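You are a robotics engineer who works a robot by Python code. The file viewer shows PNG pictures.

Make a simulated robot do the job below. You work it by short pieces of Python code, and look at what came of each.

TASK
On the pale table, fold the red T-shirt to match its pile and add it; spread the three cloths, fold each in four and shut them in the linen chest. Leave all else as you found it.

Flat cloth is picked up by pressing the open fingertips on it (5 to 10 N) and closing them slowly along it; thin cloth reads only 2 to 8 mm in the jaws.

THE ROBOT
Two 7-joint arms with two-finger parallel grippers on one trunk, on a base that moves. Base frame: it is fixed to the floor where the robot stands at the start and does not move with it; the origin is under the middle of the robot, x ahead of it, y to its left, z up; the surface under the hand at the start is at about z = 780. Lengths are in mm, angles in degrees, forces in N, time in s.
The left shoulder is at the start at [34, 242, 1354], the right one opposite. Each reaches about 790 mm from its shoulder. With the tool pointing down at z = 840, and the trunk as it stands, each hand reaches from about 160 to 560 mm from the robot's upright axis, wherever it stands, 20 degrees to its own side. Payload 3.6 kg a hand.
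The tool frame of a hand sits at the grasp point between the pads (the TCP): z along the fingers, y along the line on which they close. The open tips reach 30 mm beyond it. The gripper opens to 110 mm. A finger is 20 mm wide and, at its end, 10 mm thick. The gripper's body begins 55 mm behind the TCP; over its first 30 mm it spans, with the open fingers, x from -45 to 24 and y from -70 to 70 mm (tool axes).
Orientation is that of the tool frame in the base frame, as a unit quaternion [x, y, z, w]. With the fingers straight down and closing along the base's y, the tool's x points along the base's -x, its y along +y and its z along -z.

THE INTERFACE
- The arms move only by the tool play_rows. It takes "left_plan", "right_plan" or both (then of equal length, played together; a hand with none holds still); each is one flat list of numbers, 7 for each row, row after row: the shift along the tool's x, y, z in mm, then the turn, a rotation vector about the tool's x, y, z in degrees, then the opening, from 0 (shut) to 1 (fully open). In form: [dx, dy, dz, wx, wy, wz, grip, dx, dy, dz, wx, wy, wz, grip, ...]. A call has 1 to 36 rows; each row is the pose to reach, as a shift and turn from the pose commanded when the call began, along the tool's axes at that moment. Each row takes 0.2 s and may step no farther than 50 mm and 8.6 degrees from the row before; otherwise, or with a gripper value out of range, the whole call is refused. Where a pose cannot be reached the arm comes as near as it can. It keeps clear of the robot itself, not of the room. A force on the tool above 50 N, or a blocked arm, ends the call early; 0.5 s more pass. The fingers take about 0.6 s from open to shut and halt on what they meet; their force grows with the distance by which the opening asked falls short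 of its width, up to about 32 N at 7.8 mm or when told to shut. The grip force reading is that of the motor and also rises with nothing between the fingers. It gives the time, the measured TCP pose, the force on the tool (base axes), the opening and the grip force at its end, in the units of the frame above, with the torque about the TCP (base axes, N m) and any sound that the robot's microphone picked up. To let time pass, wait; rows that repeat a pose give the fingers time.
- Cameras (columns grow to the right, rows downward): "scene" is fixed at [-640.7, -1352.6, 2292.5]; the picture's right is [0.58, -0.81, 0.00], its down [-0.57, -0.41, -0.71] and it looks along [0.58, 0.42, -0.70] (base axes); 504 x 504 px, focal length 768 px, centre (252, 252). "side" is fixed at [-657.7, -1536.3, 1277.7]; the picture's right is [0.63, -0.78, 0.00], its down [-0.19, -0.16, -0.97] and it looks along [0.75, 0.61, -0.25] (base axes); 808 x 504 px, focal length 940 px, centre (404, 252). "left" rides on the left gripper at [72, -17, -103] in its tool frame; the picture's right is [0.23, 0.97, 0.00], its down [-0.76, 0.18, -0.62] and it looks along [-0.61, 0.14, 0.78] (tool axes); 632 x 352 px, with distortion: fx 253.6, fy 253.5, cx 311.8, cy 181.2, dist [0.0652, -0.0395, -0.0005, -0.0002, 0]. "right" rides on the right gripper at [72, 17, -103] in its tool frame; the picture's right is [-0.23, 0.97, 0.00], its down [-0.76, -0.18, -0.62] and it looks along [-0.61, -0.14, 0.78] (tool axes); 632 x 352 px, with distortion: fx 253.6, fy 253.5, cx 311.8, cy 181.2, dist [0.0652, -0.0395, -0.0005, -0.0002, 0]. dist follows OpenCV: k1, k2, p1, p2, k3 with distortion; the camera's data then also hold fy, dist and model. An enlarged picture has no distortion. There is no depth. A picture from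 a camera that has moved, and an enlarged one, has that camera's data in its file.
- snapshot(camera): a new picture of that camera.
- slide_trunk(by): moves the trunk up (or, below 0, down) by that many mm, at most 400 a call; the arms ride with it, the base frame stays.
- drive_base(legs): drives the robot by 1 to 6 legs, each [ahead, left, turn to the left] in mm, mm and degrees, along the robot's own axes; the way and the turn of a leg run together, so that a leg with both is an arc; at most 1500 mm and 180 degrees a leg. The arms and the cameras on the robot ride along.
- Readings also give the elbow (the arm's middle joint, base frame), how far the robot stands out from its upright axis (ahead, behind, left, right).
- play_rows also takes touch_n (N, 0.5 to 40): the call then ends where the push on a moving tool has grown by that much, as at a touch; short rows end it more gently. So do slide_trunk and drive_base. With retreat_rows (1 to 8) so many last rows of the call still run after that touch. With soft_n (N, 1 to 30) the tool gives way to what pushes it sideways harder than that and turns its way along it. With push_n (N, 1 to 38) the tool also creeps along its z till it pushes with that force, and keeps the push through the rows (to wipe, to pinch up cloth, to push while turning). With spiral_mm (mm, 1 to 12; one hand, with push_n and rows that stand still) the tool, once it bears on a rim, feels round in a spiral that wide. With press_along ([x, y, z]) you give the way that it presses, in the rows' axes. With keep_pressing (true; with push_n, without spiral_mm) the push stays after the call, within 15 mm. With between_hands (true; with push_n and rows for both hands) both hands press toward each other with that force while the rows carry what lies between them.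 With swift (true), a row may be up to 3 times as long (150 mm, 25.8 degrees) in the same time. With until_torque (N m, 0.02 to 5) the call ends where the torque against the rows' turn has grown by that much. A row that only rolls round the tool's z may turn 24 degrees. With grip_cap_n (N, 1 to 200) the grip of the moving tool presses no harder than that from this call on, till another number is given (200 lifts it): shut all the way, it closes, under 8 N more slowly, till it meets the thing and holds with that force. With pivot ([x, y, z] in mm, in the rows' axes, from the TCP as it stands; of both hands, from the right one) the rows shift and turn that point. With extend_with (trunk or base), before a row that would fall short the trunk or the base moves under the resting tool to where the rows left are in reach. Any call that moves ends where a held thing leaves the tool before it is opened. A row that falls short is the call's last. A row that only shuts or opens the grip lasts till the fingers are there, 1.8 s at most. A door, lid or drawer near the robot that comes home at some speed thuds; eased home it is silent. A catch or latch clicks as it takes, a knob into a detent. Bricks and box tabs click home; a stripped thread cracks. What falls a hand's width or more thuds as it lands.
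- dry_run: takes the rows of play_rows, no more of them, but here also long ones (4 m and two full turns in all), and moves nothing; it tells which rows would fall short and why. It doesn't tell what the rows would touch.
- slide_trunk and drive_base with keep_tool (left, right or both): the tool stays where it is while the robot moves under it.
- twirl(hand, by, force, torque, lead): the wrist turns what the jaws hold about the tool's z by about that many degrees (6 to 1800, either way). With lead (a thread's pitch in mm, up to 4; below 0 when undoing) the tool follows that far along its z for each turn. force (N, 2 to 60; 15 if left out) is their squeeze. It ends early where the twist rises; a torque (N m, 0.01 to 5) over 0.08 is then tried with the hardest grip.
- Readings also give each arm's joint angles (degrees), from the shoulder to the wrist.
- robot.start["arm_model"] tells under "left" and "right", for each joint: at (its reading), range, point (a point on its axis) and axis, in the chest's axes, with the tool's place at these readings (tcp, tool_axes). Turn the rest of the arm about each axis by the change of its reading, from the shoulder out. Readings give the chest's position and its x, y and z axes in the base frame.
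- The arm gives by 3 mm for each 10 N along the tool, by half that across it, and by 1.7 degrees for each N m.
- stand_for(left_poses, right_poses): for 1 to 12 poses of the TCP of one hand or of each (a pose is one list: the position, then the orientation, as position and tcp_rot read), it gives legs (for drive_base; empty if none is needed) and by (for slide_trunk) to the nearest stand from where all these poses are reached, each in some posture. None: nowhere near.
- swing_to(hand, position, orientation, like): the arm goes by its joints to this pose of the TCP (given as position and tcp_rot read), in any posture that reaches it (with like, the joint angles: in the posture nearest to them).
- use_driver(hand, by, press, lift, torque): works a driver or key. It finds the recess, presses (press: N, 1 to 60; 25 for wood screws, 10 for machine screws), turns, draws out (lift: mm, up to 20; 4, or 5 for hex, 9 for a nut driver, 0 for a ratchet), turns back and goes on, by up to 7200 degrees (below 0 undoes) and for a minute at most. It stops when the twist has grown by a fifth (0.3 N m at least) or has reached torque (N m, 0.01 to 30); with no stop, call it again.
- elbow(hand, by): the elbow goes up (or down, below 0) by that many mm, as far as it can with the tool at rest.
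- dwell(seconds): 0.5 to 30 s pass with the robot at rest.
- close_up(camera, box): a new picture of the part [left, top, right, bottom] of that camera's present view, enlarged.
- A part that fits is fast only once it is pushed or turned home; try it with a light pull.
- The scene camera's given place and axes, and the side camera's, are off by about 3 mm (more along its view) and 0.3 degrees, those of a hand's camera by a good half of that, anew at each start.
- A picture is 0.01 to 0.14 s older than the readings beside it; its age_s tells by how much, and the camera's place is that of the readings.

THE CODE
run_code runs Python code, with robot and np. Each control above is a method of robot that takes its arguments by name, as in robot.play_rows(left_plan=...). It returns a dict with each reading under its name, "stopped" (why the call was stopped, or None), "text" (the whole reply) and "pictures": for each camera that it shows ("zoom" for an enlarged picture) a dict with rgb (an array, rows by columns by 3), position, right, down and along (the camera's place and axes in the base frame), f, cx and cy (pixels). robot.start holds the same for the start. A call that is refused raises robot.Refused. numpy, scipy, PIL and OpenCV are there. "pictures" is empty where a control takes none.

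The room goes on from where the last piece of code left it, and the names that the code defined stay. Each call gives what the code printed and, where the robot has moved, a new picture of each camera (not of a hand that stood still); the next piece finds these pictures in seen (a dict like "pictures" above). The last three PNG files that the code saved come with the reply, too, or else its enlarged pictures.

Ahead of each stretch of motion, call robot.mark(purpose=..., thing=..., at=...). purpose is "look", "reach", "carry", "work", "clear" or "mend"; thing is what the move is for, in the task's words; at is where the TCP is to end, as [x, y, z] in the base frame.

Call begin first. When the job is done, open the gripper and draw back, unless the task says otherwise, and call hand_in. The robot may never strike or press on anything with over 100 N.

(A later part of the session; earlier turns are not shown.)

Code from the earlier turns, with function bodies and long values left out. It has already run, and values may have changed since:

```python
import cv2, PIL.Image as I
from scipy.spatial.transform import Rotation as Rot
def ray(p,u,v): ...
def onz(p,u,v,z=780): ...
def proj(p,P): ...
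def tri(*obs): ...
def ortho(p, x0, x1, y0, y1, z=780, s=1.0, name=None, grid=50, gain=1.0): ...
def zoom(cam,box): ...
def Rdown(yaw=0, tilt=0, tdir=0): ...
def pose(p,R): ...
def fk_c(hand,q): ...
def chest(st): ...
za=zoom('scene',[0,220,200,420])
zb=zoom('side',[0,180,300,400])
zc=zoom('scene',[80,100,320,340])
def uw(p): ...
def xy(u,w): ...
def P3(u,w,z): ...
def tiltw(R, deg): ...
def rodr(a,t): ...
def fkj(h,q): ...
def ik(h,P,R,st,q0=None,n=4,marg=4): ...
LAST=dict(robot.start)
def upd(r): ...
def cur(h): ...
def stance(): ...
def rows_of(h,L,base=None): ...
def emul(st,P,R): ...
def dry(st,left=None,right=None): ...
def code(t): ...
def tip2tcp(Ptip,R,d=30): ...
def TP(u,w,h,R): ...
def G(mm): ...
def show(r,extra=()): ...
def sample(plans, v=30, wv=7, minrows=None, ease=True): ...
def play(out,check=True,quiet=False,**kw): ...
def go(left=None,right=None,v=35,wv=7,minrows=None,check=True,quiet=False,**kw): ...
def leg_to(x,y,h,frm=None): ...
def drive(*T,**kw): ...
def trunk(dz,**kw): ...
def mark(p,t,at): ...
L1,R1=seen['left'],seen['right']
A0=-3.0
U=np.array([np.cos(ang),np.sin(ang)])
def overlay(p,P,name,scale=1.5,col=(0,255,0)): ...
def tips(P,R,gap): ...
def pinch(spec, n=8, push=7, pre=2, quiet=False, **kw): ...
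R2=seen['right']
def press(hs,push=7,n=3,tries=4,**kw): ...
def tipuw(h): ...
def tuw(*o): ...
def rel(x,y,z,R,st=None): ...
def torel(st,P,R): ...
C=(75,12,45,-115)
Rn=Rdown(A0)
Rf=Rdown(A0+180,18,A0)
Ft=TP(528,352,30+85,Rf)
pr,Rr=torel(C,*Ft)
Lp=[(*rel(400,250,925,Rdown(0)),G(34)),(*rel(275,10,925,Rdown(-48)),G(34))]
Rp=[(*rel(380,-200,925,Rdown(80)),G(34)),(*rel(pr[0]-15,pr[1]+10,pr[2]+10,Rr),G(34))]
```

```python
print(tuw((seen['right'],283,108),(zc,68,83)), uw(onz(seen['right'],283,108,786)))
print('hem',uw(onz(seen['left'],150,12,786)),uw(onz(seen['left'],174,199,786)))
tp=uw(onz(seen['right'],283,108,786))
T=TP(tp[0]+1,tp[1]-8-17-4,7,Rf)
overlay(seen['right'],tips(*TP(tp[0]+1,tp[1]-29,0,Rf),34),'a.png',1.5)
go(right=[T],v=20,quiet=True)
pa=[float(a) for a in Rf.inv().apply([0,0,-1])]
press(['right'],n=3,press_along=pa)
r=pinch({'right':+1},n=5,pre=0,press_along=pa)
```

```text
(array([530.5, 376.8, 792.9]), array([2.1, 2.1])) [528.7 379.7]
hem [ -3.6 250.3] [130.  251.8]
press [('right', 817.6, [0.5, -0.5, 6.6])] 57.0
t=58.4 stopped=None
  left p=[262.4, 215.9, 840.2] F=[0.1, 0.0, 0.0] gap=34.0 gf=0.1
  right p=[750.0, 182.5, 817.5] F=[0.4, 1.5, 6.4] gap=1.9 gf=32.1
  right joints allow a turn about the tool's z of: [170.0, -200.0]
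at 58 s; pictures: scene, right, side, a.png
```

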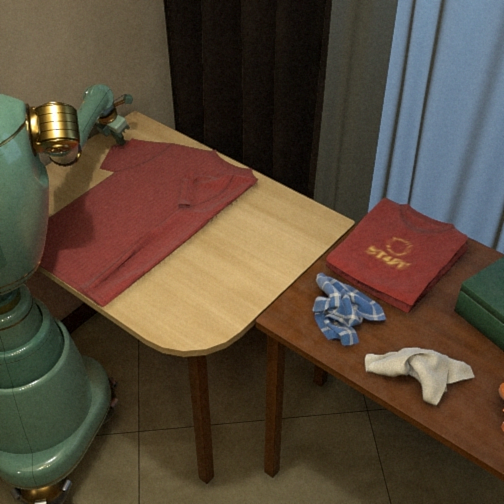

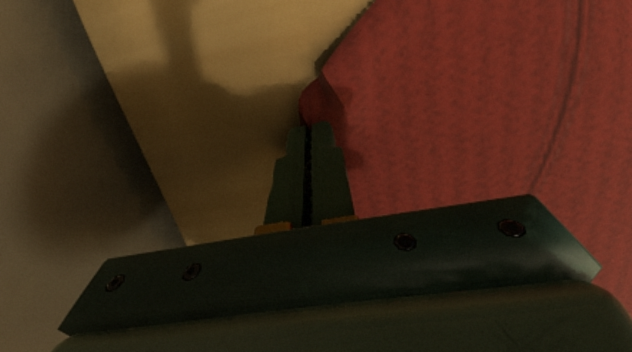

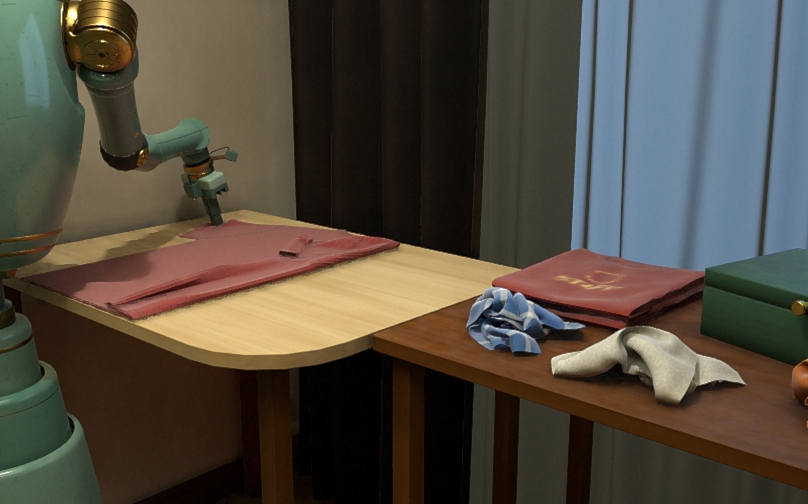

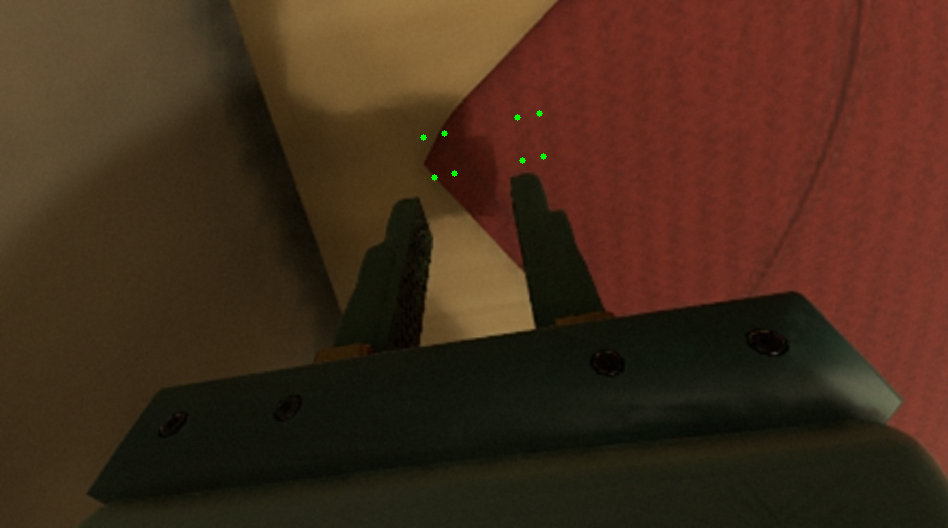

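```python
uf=tipuw('right')[0]; print(tipuw('right'))
mark('work','red T-shirt, left side fold',TP(uf,-55,14,Rf)[0])
go(right=[TP(uf,328,35,Rf),TP(uf,300,100,Rf)],v=25)
b=xy(*(uw(np.array(stance()[:2]))+[-3,-116])); print(b)
drive((b[0],b[1],46.0))
print(tipuw('right'),tipuw('left'))
zz=zoom('side',[0,100,420,360])
```

```text
[530.3 338.1   6. ]
t=60.1 stopped=None
  left p=[262.9, 215.9, 840.1] F=[-0.1, -0.3, -0.2] gap=34.0 gf=0.0
  right p=[747.1, 143.8, 907.4] F=[0.2, -0.1, -0.8] gap=1.9 gf=31.9
  right joints allow a turn about the tool's z of: [190.0, -190.0]
[  68.6 -101. ]
base [68.4, -102.9, 45.7] stopped None [600.0, 320.0, 310.0, 460.0]
[527.8 176.6  96.5] [ 31.3 227.8  27.3]
at 62 s; pictures: scene, right, left, side, 442_zoom.png
```

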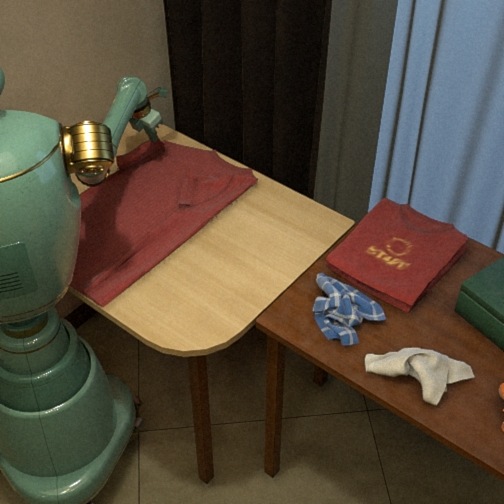

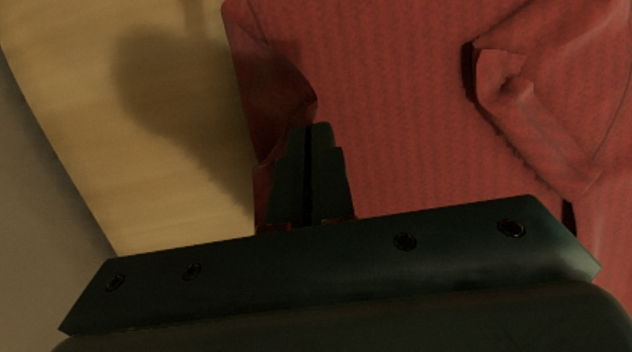

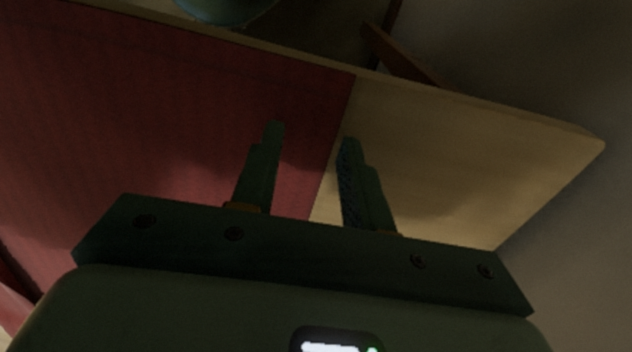

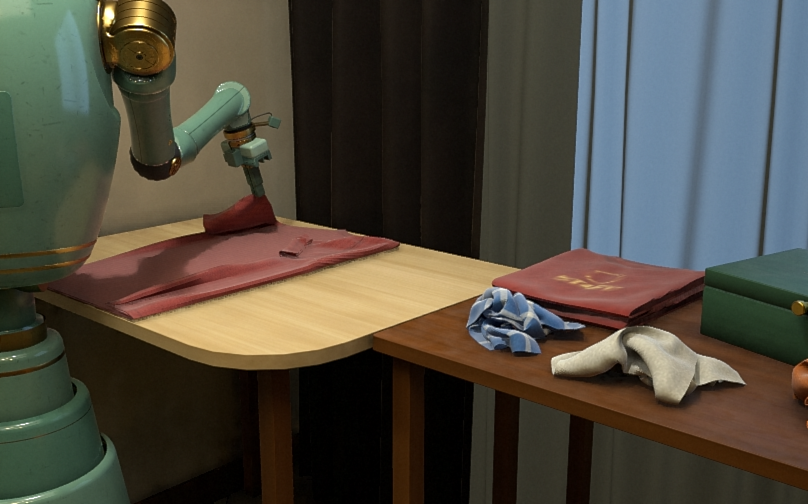

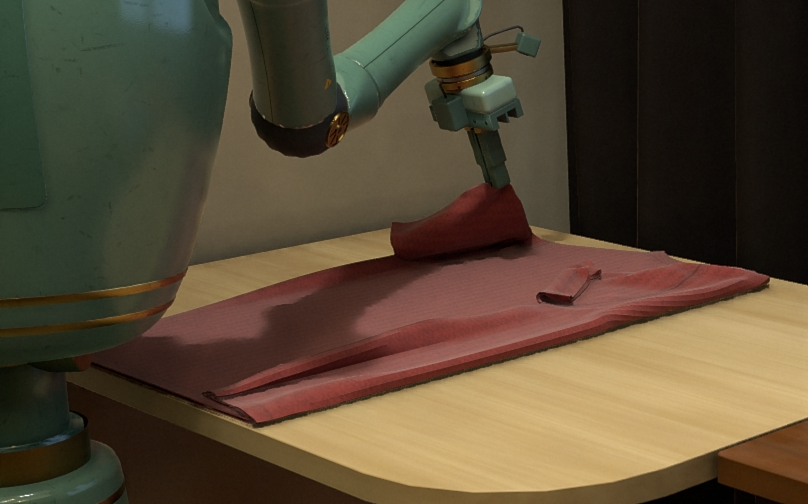

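```python
c1=uw(onz(seen['left'],356,74,786)); print(c1,uw(onz(seen['left'],309,220,787)))
for yw in (45,30,-135):
    Rn=Rdown(A0+yw); dd=np.array([np.sin(np.radians(yw%180)),-np.cos(np.radians(yw%180))])
    c=c1+np.array([0.707,-0.707])*14+dd*17
    e=c+dd*15
    print(yw,c,dry(None,[TP(*c,20,Rdown(A0+yw/2)),TP(*c,20,Rn),TP(*c,0,Rn),TP(*e,0,Rn),TP(*e,38,Rn),TP(e[0],e[1]-12,38,Rn),TP(e[0],e[1]-40,14,Rn)])[:200])
```

```text
[ -3.4 246.3] [124.4 248.5]
45 [ 18.5 224.4] every row is in reach
30 [ 15.  221.7] every row is in reach
-135 [ 18.5 224.4] every row is in reach
at 62 s; pictures: scene, side
```

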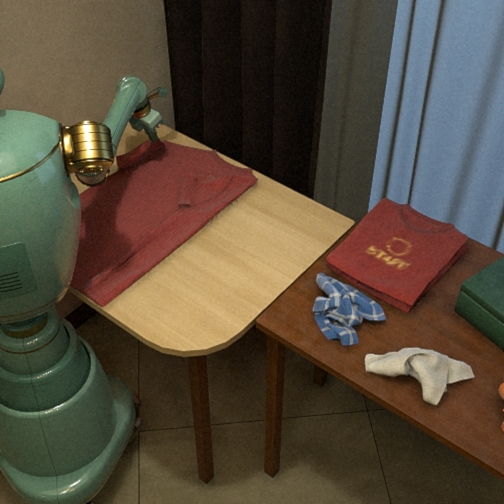

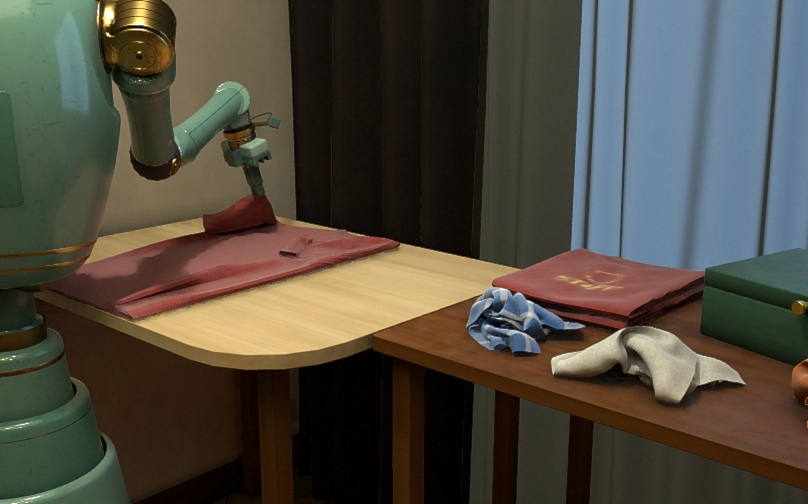

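```python
yw=40; Rn=Rdown(A0+yw); dd=np.array([np.sin(np.radians(yw)),-np.cos(np.radians(yw))])
c=c1+np.array([0.707,-0.707])*12+dd*17
mark('reach','red T-shirt, left hem corner',TP(*c,0,Rn)[0])
go(left=[TP(*c,18,Rn),TP(*c,5,Rn)],v=20,quiet=True)
press(['left'],n=3)
r=pinch({'left':-1},n=5,pre=0)
un,wn,_=tipuw('left'); print(un,wn)
mark('work','red T-shirt, left side fold',TP(un,62,10,Rn)[0])
go(left=[cur('left'),TP(un,wn-2,25,Rn),TP(un,wn-8,50,Rdown(A0+10))],right=[cur('right'),TP(uf,178,120,Rf),TP(uf,176,140,Rf)],v=22,minrows=[1,1,1])
```

```text
press [('left', 812.7, [-1.4, -0.4, 6.0])] 65.0
t=66.4 stopped=None
  left p=[248.8, 85.6, 812.8] F=[-1.5, 1.9, 7.3] gap=3.0 gf=32.0
  right p=[738.7, 22.7, 907.8] F=[0.2, -0.2, -0.3] gap=1.9 gf=32.2
  left joints allow a turn about the tool's z of: [300.0, 0.0]
25.59775886078976 215.0673700380907
t=70.2 stopped=None
  left p=[248.9, 76.4, 861.3] F=[-0.1, 0.9, -0.6] gap=3.0 gf=31.8
  right p=[743.4, 20.1, 951.1] F=[0.8, -0.5, -0.6] gap=1.9 gf=32.1
  left joints allow a turn about the tool's z of: [270.0, -60.0] | right joints allow a turn about the tool's z of: [200.0, -180.0] | the left forearm leant on something, up to 24 N
at 70 s; pictures: scene, right, left, side
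```

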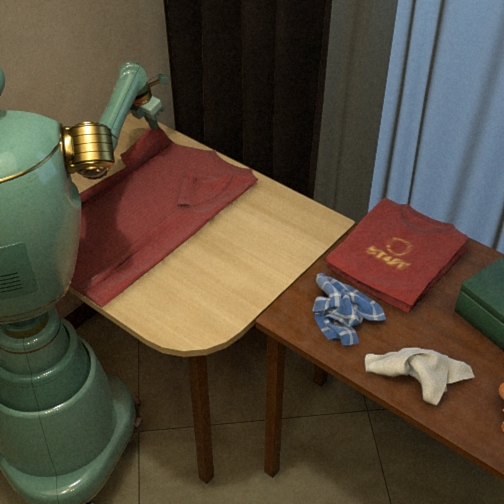

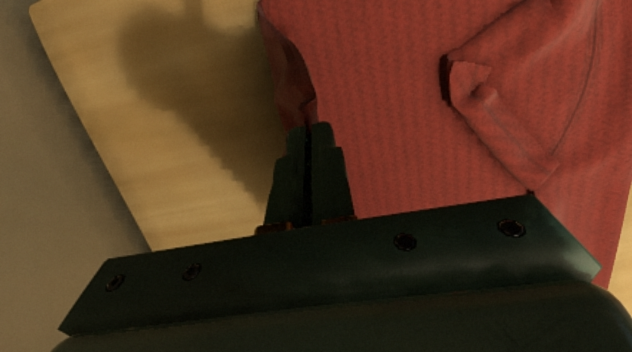

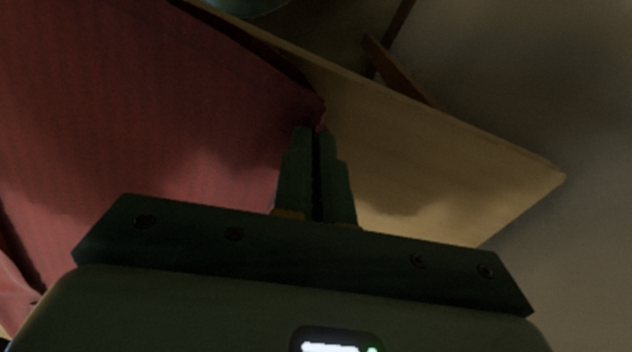

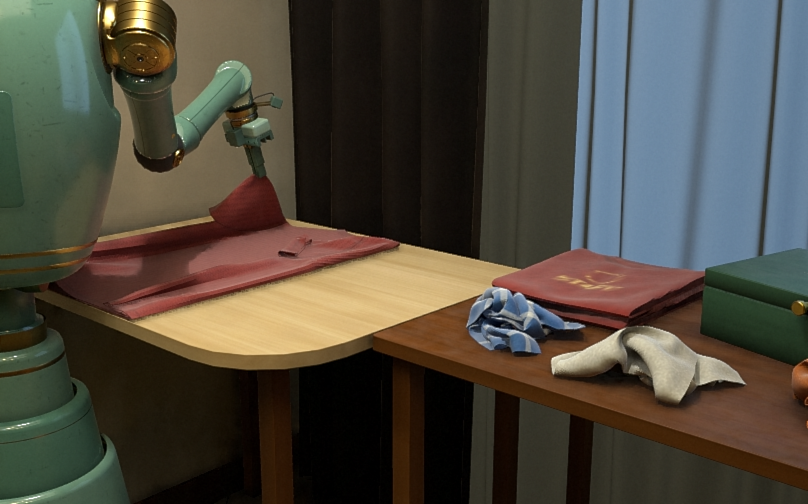

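```python
print(r['left_joint angles'],r['left_elbow'])
print(LAST['left_joint angles'],LAST['left_elbow'],LAST['stands out'])
def armpts(h,q=None):
    x,Rm,P,A=fkj(h,np.array(q if q is not None else LAST[h+'_joint angles'])); A_=np.array(LAST['chest axes']).T; c=np.array(LAST['chest position'])
    return np.vstack([P,x])@A_.T+c
print(armpts('left'))
p,R=cur('left'); print('cam',p+R.apply([72,-17,-103]))
print(LAST['chest position'])
```

```text
[6.1, -1.5, -49.4, 109.9, 56.0, -144.4, 97.6] [-29.9, 100.1, 927.1]
[45.8, 12.6, -83.9, 116.5, 90.4, -131.3, 103.4] [46.8, 280.0, 1001.0] [600.0, 320.0, 340.0, 460.0]
[[ -16.    59.2 1238. ]
 [ -64.7  106.7 1238.1]
 [ -38.6  162.9 1168. ]
 [  47.2  279.  1001.6]
 [ 124.1  220.4 1003.3]
 [ 248.5   77.1 1051.4]
 [ 248.5   77.   996.4]
 [ 248.6   76.9  861.4]]
cam [179.3  51.5 964.3]
[95.0, -75.9, 1239.7]
at 70 s; pictures: none, as the robot has not moved
```

```python
print(tipuw('left'),tipuw('right'))
b=xy(*(uw(np.array(stance()[:2]))+[0,-98]))
drive((b[0],b[1],45.7))
print(tipuw('left'),tipuw('right'),LAST['left_elbow'])
```

```text
[ 26.2 205.7  48.3] [532.1 175.5 139.5]
base [62.0, -197.4, 46.0] stopped None [600.0, 330.0, 340.0, 460.0]
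[ 25.5 106.8  47.7] [531.6  78.3 139.7] [41.1, 179.9, 1000.0]
at 73 s; pictures: scene, right, left, side
```

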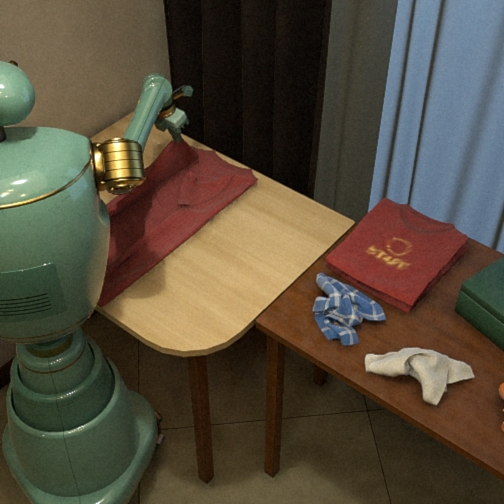

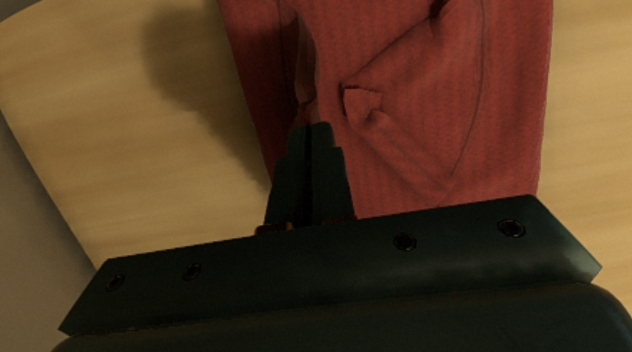

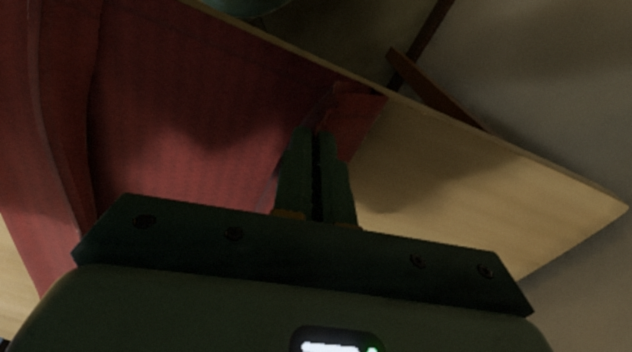

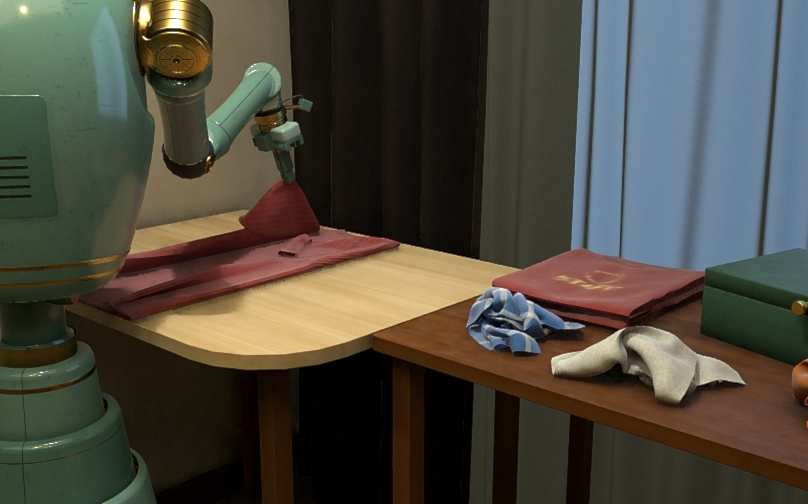

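```python
print('near',uw(onz(seen['left'],388,97,790)),'far',uw(onz(seen['right'],217,0,792)),uw(onz(seen['right'],270,180,792)),'right edge',uw(onz(seen['right'],553,5,792)),uw(onz(seen['right'],538,190,792)))
Rf2=tiltw(Rdown(A0+180,10,A0),25); Rn2=tiltw(Rdown(A0-35),10)
go(left=[TP(un,92,36,Rdown(A0-12)),TP(un,68,13,Rn2)],right=[TP(uf,15,82,tiltw(Rf,12)),TP(uf,-46,24,Rf2)],v=24)
print(LAST['left_elbow'])
```

```text
near [ -3.5 151.6] far [652.1 151.7] [469.6 153.1] right edge [ 579.  -139.5] [ 400.7 -137.8]
DRY: left hand would fall short: row 7, 8, 9 (row 7: the arm would meet the robot's body; short by 9.0 mm and 6.0 degrees; the last pose is in reach with the trunk moved by 50.0 mm; with extend_with the robot looks for a place from which the rows are in reach)
Traceback (most recent call last):
  File "code43", line 4, in <module>
    go(left=[TP(un,92,36,Rdown(A0-12)),TP(un,68,13,Rn2)],right=[TP(uf,15,82,tiltw(Rf,12)),TP(uf,-46,24,Rf2)],v=24)
    ~~^^^^^^^^^^^^^^^^^^^^^^^^^^^^^^^^^^^^^^^^^^^^^^^^^^^^^^^^^^^^^^^^^^^^^^^^^^^^^^^^^^^^^^^^^^^^^^^^^^^^^^^^^^^^
  File "code14", line 62, in go
    return play(sample(pl,v,wv,minrows),check,quiet,**kw)
  File "code14", line 53, in play
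    if 'fall short' in t: print('DRY:',t); raise RuntimeError('would fall short')
                                           ^^^^^^^^^^^^^^^^^^^^^^^^^^^^^^^^^^^^^^
RuntimeError: would fall short
at 74 s; pictures: scene, side
```

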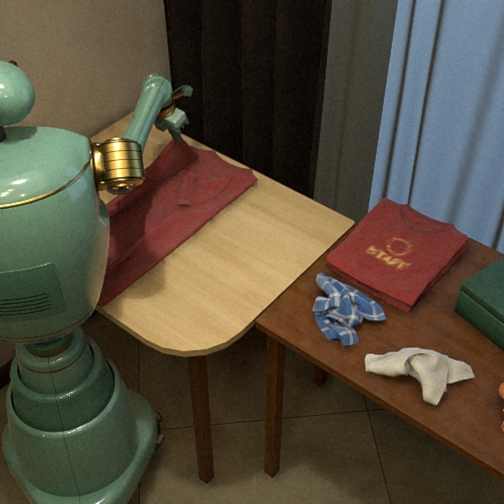

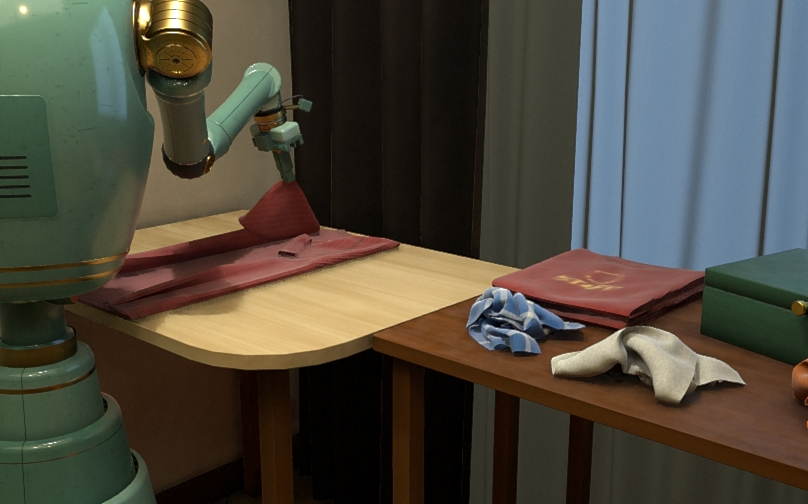

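```python
Rn2=Rdown(A0-25)
go(left=[TP(un,102,24,Rdown(A0-15))],right=[TP(uf,18,66,tiltw(Rf,12))],v=24)
b=xy(*(uw(np.array(stance()[:2]))+[0,-50]))
drive((b[0],b[1],46.0))
print(tipuw('left'),tipuw('right'))
go(left=[TP(un,50,12,Rn2)],right=[TP(uf,-64,24,Rf2)],v=20)
print(LAST['left_elbow'])
```

```text
t=75.9 stopped=None
  left p=[242.9, -26.2, 836.6] F=[0.1, -0.2, 0.0] gap=3.0 gf=31.7
  right p=[731.2, -143.7, 878.5] F=[0.6, -0.8, -0.5] gap=1.9 gf=31.9
  left joints allow a turn about the tool's z of: [250.0, -100.0] | right joints allow a turn about the tool's z of: [220.0, -180.0]
base [58.4, -248.9, 45.7] stopped None [540.0, 320.0, 340.0, 520.0]
[25.2 54.5 23.5] [528.6 -31.4  67.5]
t=78.2 stopped=None
  left p=[240.5, -80.5, 825.3] F=[-0.3, -0.2, -0.3] gap=3.0 gf=31.9
  right p=[732.1, -233.6, 833.7] F=[0.3, -0.8, -0.2] gap=1.9 gf=31.9
  left joints allow a turn about the tool's z of: [240.0, -130.0] | right joints allow a turn about the tool's z of: [240.0, -150.0]
[32.1, 119.1, 990.0]
at 78 s; pictures: scene, right, left, side
```

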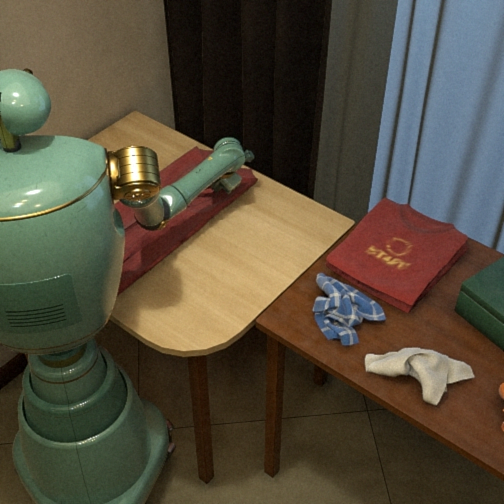

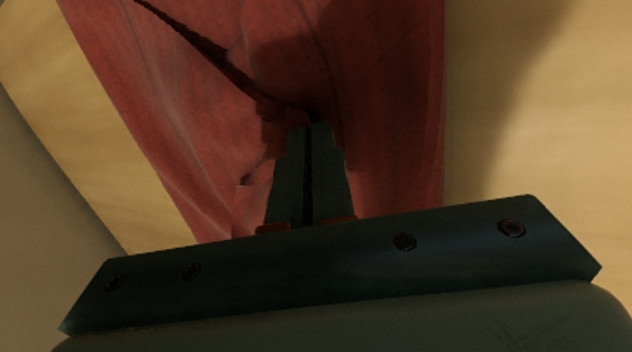

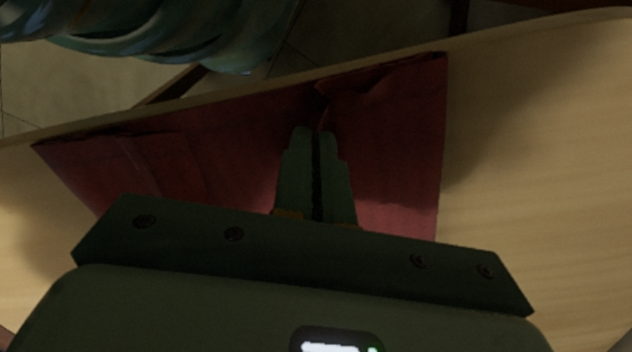

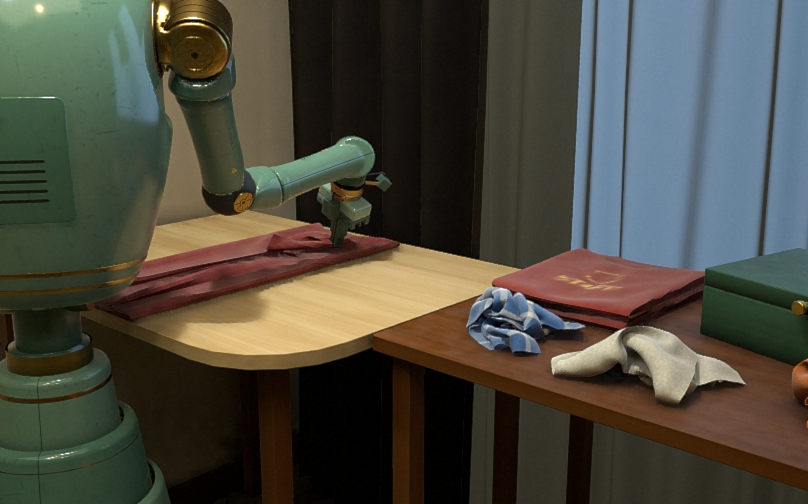

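```python
for z in (788,792,796):
  print(z,'near L',uw(onz(seen['left'],447,52,z)),uw(onz(seen['left'],436,240,z)),'near R',uw(onz(seen['left'],31,145,z)),'far L',uw(onz(seen['right'],56,0,z)),uw(onz(seen['right'],197,240,z)),'far R',uw(onz(seen['right'],445,0,z)))
zz=zoom('side',[80,180,420,340])
```

```text
788 near L [ -3.1 123.6] [148.2 131.5] near R [  -1.  -126.1] far L [660.1 164.1] [388.8 156.4] far R [ 580.5 -133.2]
792 near L [ -4.3 121.9] [142.7 129.6] near R [  -2.3 -120.7] far L [657.8 155.5] [394.1 148. ] far R [ 580.4 -133.4]
796 near L [ -5.5 120.2] [137.2 127.7] near R [  -3.6 -115.3] far L [655.5 146.9] [399.4 139.6] far R [ 580.4 -133.7]
at 79 s; pictures: 465_zoom.png
```

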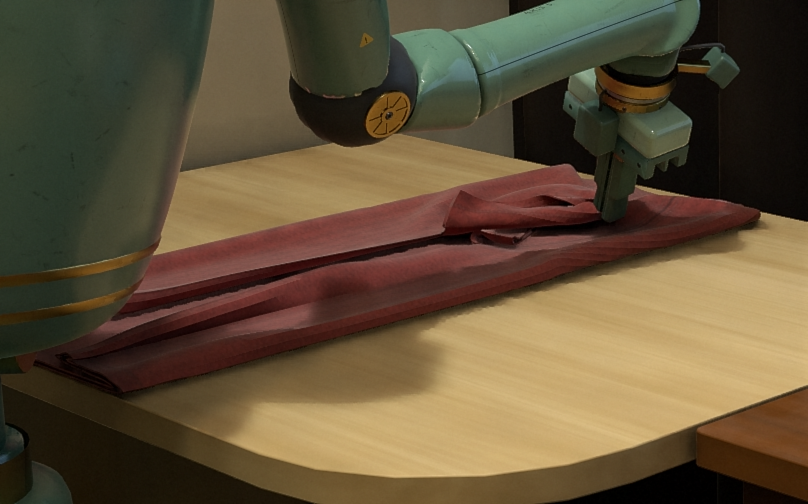

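```python
def edge(pa,a1,a2,pb,b1,b2):
    n=np.cross(ray(pb,*b1),ray(pb,*b2)); out=[]
    for a in (a1,a2):
        d=ray(pa,*a); t=((pb['position']-pa['position'])@n)/(d@n); X=pa['position']+t*d; out.append(np.r_[uw(X),X[2]].round(1))
    return out
print(edge(seen['right'],(56,0),(197,240),zz,(155,255),(571,165)))
print(edge(seen['left'],(447,52),(436,240),zz,(155,255),(400,203)))
```

```text
[array([657.8, 155.5, 792. ]), array([404.8, 131.1, 800. ])]
[array([ -8.8, 115.8, 806.6]), array([127.4, 124.3, 803.2])]
at 79 s; pictures: none, as the robot has not moved
```

```python
go(left=[(*TP(un,50,12,Rn2),0),(*TP(un,48,16,Rn2),G(22)),(*TP(un,48,20,Rn2),G(26))],right=[(*TP(uf-3,-80,24,Rf2),0),(*TP(uf-3,-90,28,Rf2),G(22)),(*TP(uf-3,-108,40,Rf2),G(26))],v=15,minrows=[1,2,1])
mark('clear','red T-shirt',TP(uf,-108,140,Rf2)[0])
trunk(-10)
zz=zoom('side',[80,180,420,340])
```

```text
t=81.1 stopped=None
  left p=[239.6, -80.6, 832.9] F=[-0.2, -0.2, -0.3] gap=25.2 gf=0.1
  right p=[727.2, -275.3, 849.7] F=[0.5, -0.7, -0.5] gap=25.2 gf=0.1
  left joints allow a turn about the tool's z of: [240.0, -110.0] | right joints allow a turn about the tool's z of: [250.0, -140.0]
trunk (58.4, -249.0, 45.7, -10.100000000000136) None
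at 83 s; pictures: scene, right, left, side, 469_zoom.png
```

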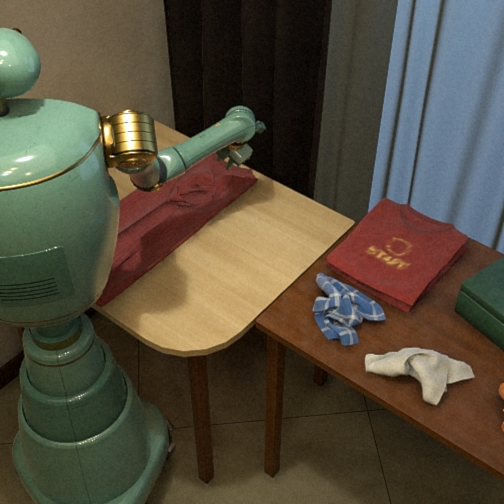

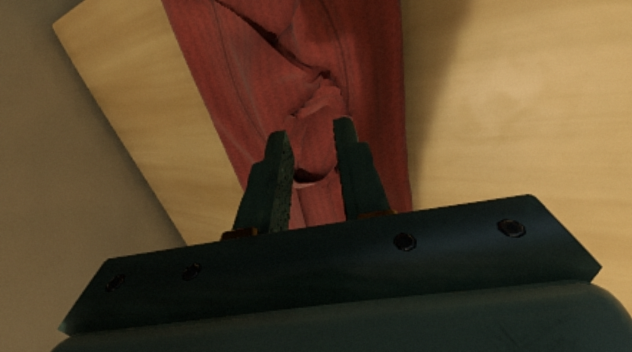

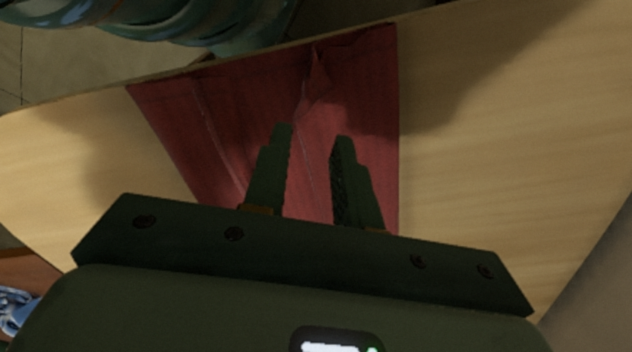

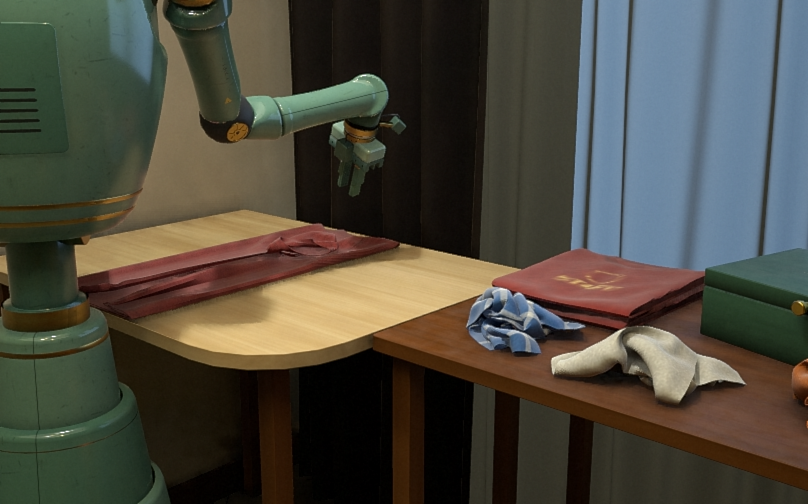

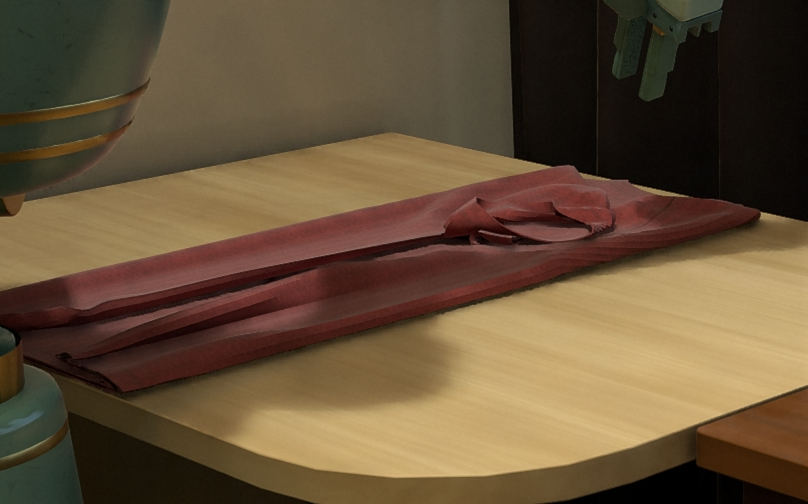

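```python
import os,glob
fs=sorted(glob.glob('*right*.png')); print(fs)
im=I.open(fs[-1]); print(im.info)
```

```text
[]
Traceback (most recent call last):
  File "code48", line 4, in <module>
    im=I.open(fs[-1]); print(im.info)
              ~~^^^^
IndexError: list index out of range
at 83 s; pictures: none, as the robot has not moved
```

```python
print(os.getcwd(),os.listdir('.')[:40],len(os.listdir('.')))
HIST=[]
for x in (-100,-250,-400):
    r=robot.stand_for(left_poses=[pose([x+330,-20,900],Rdown(0))],right_poses=[pose([x+330,-200,900],Rdown(0))]); print(x,r['text'].replace('\n',' '))
for n,p in (('R1',R1),('R2',R2)):
    ortho(p,-1000,600,-1500,500,z=0,s=0.35,grid=100,name=n+'.png',gain=2.0)
ortho(seen['left'],-1000,600,-1500,500,z=0,s=0.35,grid=100,name='L.png',gain=2.5)
```

```text
/workdir/runs/start0 ['now.json', '.link', '.new', 'a.png', '.mark', 'c.png', '.shown', 'printed.txt', 'pics', 'b.png'] 10
-100 legs: [] by: 100.0
-250 legs: [[-75.0, 75.0, 0.0]] by: 100.0
-400 legs: [[75.0, 75.0, 0.0]] by: 100.0
at 83 s; pictures: scene, side, R1.png, R2.png, L.png
```

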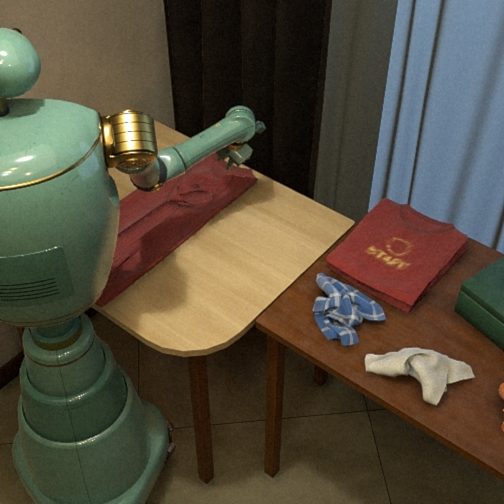

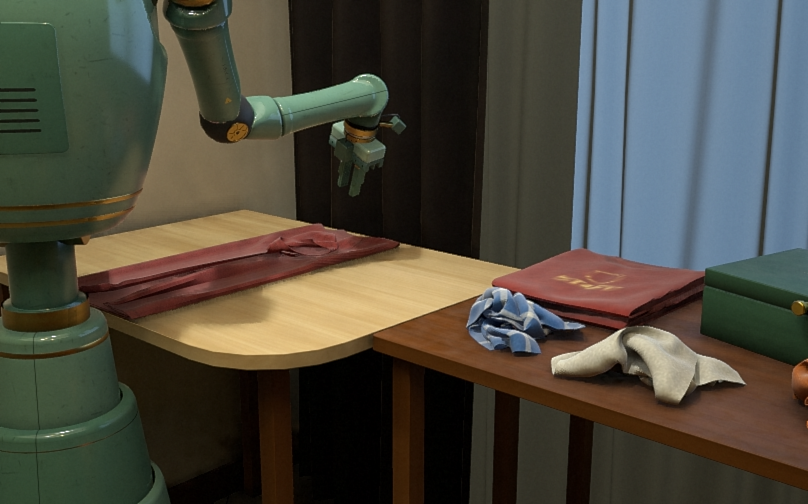

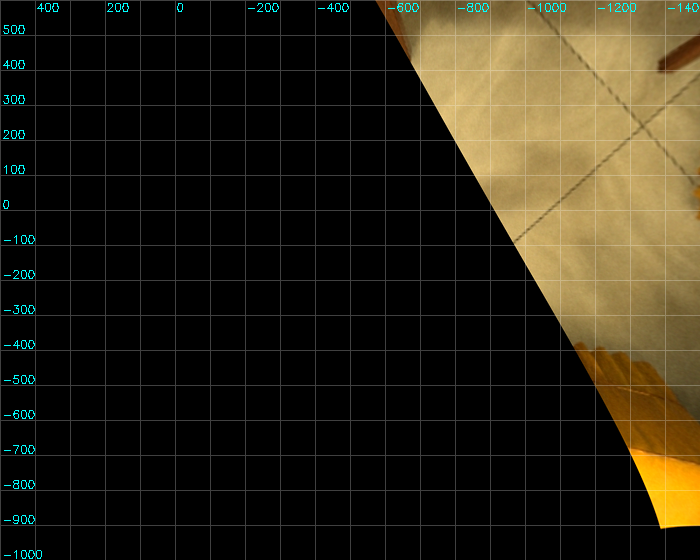

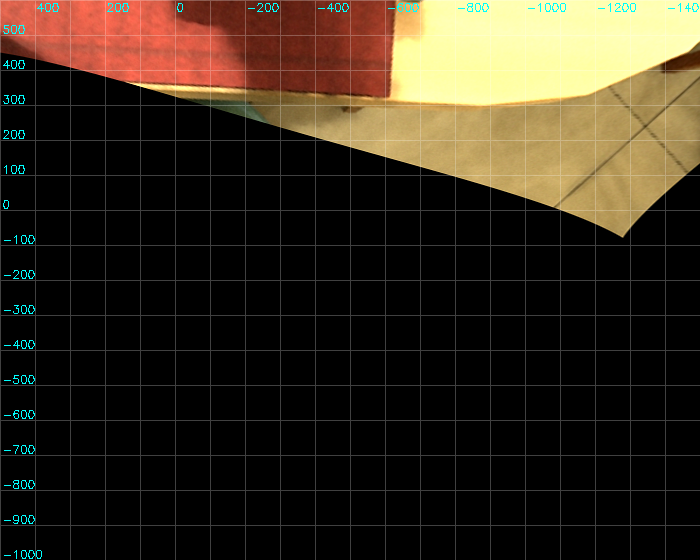

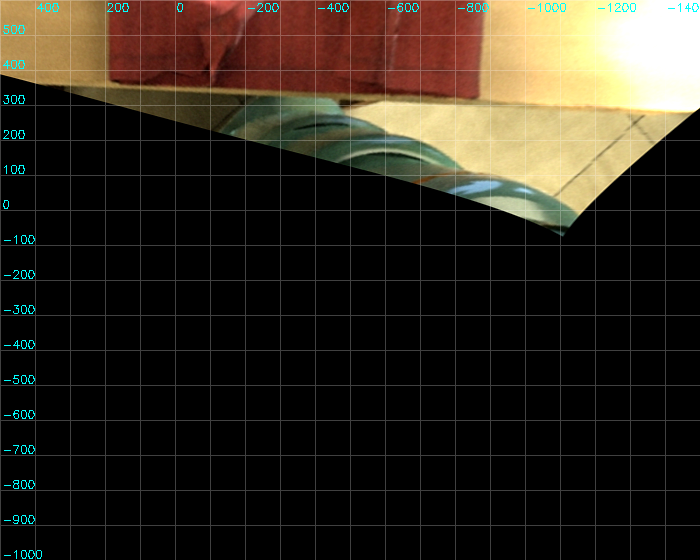

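```python
fs=sorted(os.listdir('pics')); print([f for f in fs if 'right' in f])
f=[f for f in fs if 'right' in f][-1]; print(I.open('pics/'+f).info)
```

```text
['000_right.json', '000_right.png', '001_right.json', '001_right.png', '024_right.json', '024_right.png', '031_right.json', '031_right.png', '048_right.json', '048_right.png', '053_right.json', '053_right.png', '334_right.json', '334_right.png', '340_right.json', '340_right.png', '353_right.json', '353_right.png', '361_right.json', '361_right.png', '364_right.json', '364_right.png', '370_right.json', '370_right.png', '374_right.json', '374_right.png', '378_right.json', '378_right.png', '382_right.json', '382_right.png', '388_right.json', '388_right.png', '393_right.json', '393_right.png', '398_right.json', '398_right.png', '400_right.json', '400_right.png', '405_right.json', '405_right.png', '410_right.json', '410_right.png', '414_right.json', '414_right.png', '417_right.json', '417_right.png', '423_right.json', '423_right.png', '426_right.json', '426_right.png', '430_right.json', '430_right.png', '433_right.json', '433_right.png', '438_right.json', '438_right.png', '443_right.json', '443_right.png', '447_right.json', '447_right.png', '454_right.json', '454_right.png', '456_right.json', '456_right.png', '458_right.json', '458_right.png', '464_right.json', '464_right.png', '470_right.json', '470_right.png', '474_right.json', '474_right.png']
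{}
at 83 s; pictures: none, as the robot has not moved
```

```python
import json
def loadpic(n):
    d=json.load(open('pics/'+n+'.json')); p={k:(np.array(v) if isinstance(v,list) else v) for k,v in d.items()}
    p['rgb']=np.array(I.open('pics/'+n+'.png').convert('RGB')); return p
p=loadpic('430_right'); print({k:v for k,v in p.items() if k!='rgb'})
ortho(p,-1400,600,-1500,600,z=0,s=0.38,grid=100,name='a.png',gain=2.0)
```

```text
{'position': array([ 196.4, -725.3, 1057.7]), 'right': array([-0.9,  0.3, -0.1]), 'down': array([0.3, 0.9, 0.4]), 'along': array([ 0.2,  0.3, -0.9]), 'f': 253.6, 'cx': 311.8, 'cy': 181.2, 'fy': 253.5, 'dist': array([ 0.1, -0. , -0. , -0. ,  0. ]), 'model': 'radial', 'age_s': 0.048}
at 83 s; pictures: a.png
```

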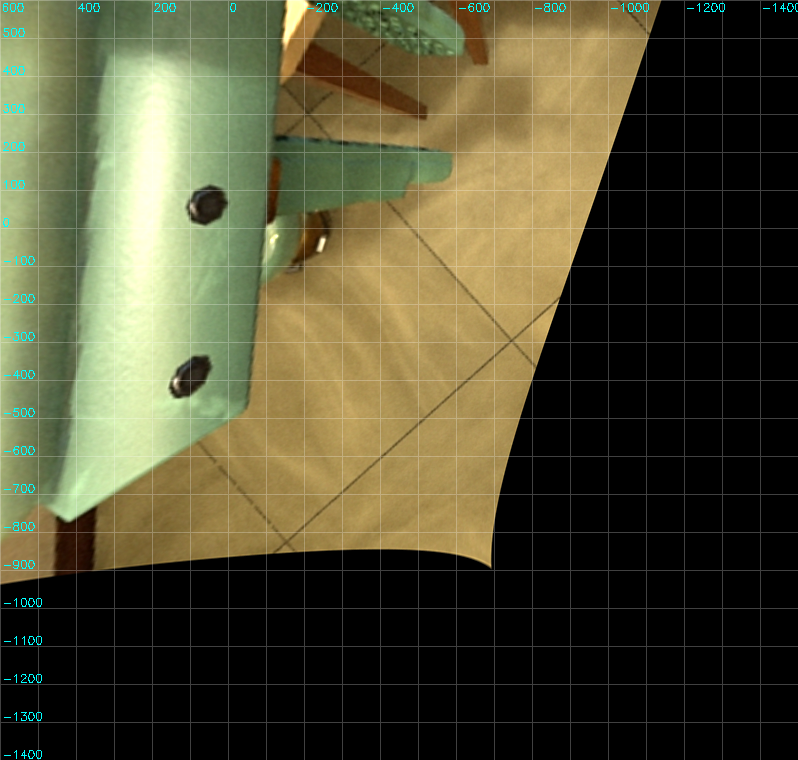

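```python
def RE(h,t,az=None):
    az=A0 if az is None else az
    return Rdown(az+(90 if h=='right' else -90),t,az)
def EP(h,u,w,z,t,g,frac=0.5):
    # pose whose upper finger's inner tip edge (frac=.5) or the mid of the tips (0) is at (u,w,z)
    R=RE(h,t); n=np.r_[U*np.cos(np.radians(t)),np.sin(np.radians(t))]
    return (np.r_[xy(u,w),z]-R.apply([0,0,30])-n*g*frac,R,G(g))
st=(-250,-104,-3,-10)
WL,WR=84,-98
Lp=[EP('left',10,WL+30,930,25,64),EP('left',32,WL,880,50,64)]; Rp=[EP('right',10,WR-100,930,25,64),EP('right',32,WR,880,50,64)]
print(dry(st,Lp,Rp))
mark('reach','red T-shirt, hem',EP('left',32,WL,790,50,64)[0])
drive(st[:3])
go(left=Lp,right=Rp,v=42)
trunk(-65)
print(LAST['left_elbow'],LAST['right_elbow'])
```

```text
right hand would fall short: row 1, 2 (row 1: joint 2, 3 at its end (1 is at the shoulder); short by 96.0 mm and 12.0 degrees; another posture of the arm reaches the last pose; with extend_with the robot looks for a place from which the rows are in reach)
base [-247.2, -107.6, -3.4] stopped None [480.0, 320.0, 330.0, 610.0]
t=91.6 stopped=None
  left p=[204.8, -42.4, 874.9] F=[0.7, -1.2, 1.7] gap=64.0 gf=0.0
  right p=[195.0, -225.2, 874.5] F=[-0.7, -2.0, -0.5] gap=65.1 gf=0.1
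  left joints allow a turn about the tool's z of: [240.0, -210.0] | right joints allow a turn about the tool's z of: [0.0, -360.0]
trunk (-247.0, -107.8, -3.4, -65.40000000000009) None
[-83.8, 209.0, 1003.9] [-218.1, -321.9, 976.1]
at 93 s; pictures: scene, right, left, side
```

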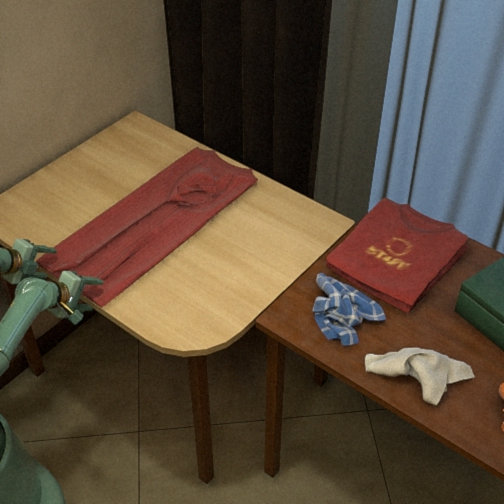

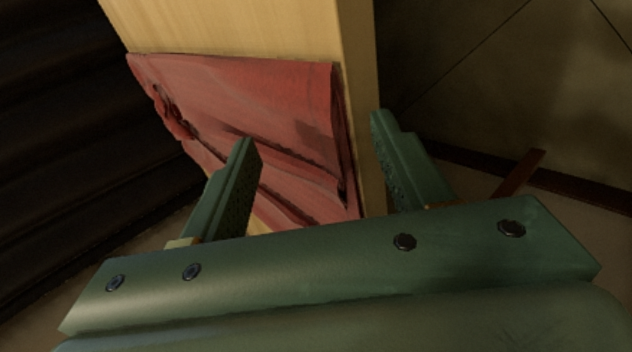

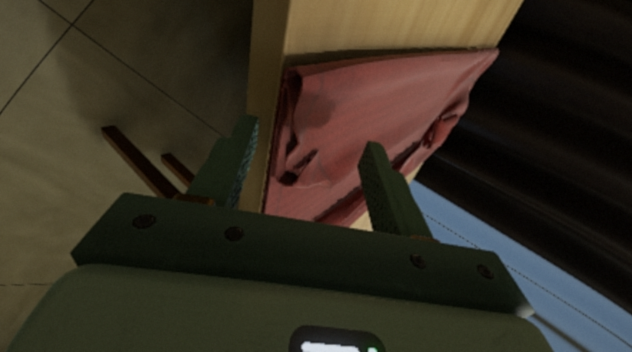

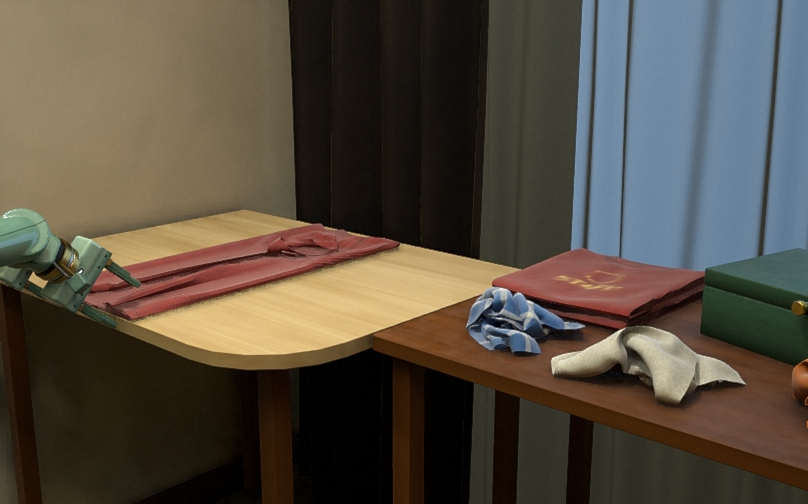

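```python
show(LAST|{'text':''}); print(LAST['right_joint angles'],LAST['left_joint angles'])
Rr,Ll=seen['right'],seen['left']
print('R edge',uw(onz(Rr,335,0,781)),uw(onz(Rr,363,217,781)),'bottom',uw(onz(Rr,372,0,755)),'hem',uw(onz(Rr,338,63,783)),uw(onz(Rr,358,217,783)))
print('L edge',uw(onz(Ll,290,0,781)),uw(onz(Ll,263,210,781)),'hem',uw(onz(Ll,285,68,783)))
for h in('left','right'):
    print(h,[np.r_[uw(a),a[2]].round(0) for a in tips(*cur(h),64)[:4]])
za_=zoom('right',[200,0,460,230]); zb_=zoom('left',[190,0,450,230])
zs=zoom('scene',[20,120,280,330]); ortho(zs,150,1000,-400,150,z=790,s=1.1,name='a.png',gain=1.3)
I.fromarray(np.hstack([za_['rgb'],zb_['rgb']])).save('b.png')
```

```text
t=92.8 stopped=None
  left p=[204.8, -42.0, 820.2] F=[0.6, -1.1, 0.8] gap=64.0 gf=0.1
  right p=[194.2, -225.1, 820.3] F=[-0.6, -1.9, -0.7] gap=65.1 gf=0.0
[-1.3, -2.8, -24.4, 92.9, 135.0, 52.5, 111.6] [21.3, 19.9, -62.8, 92.2, -2.9, -73.1, 4.6]
R edge [  -4.4 -160.1] [ -1.  -20.4] bottom [  -2.2 -154.5] hem [  -2.4 -135.3] [  2.4 -19.8]
L edge [ -1.8 147.2] [ 2.1 13.8] hem [ -0.6 119.9]
left [array([ -9.,  75., 776.]), array([-16.,  75., 769.]), array([ 32.,  75., 825.]), array([ 38.,  75., 833.])]
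right [array([ 31., -88., 825.]), array([ 37., -88., 833.]), array([-10., -88., 777.]), array([-17., -88., 769.])]
at 93 s; pictures: a.png, b.png
```

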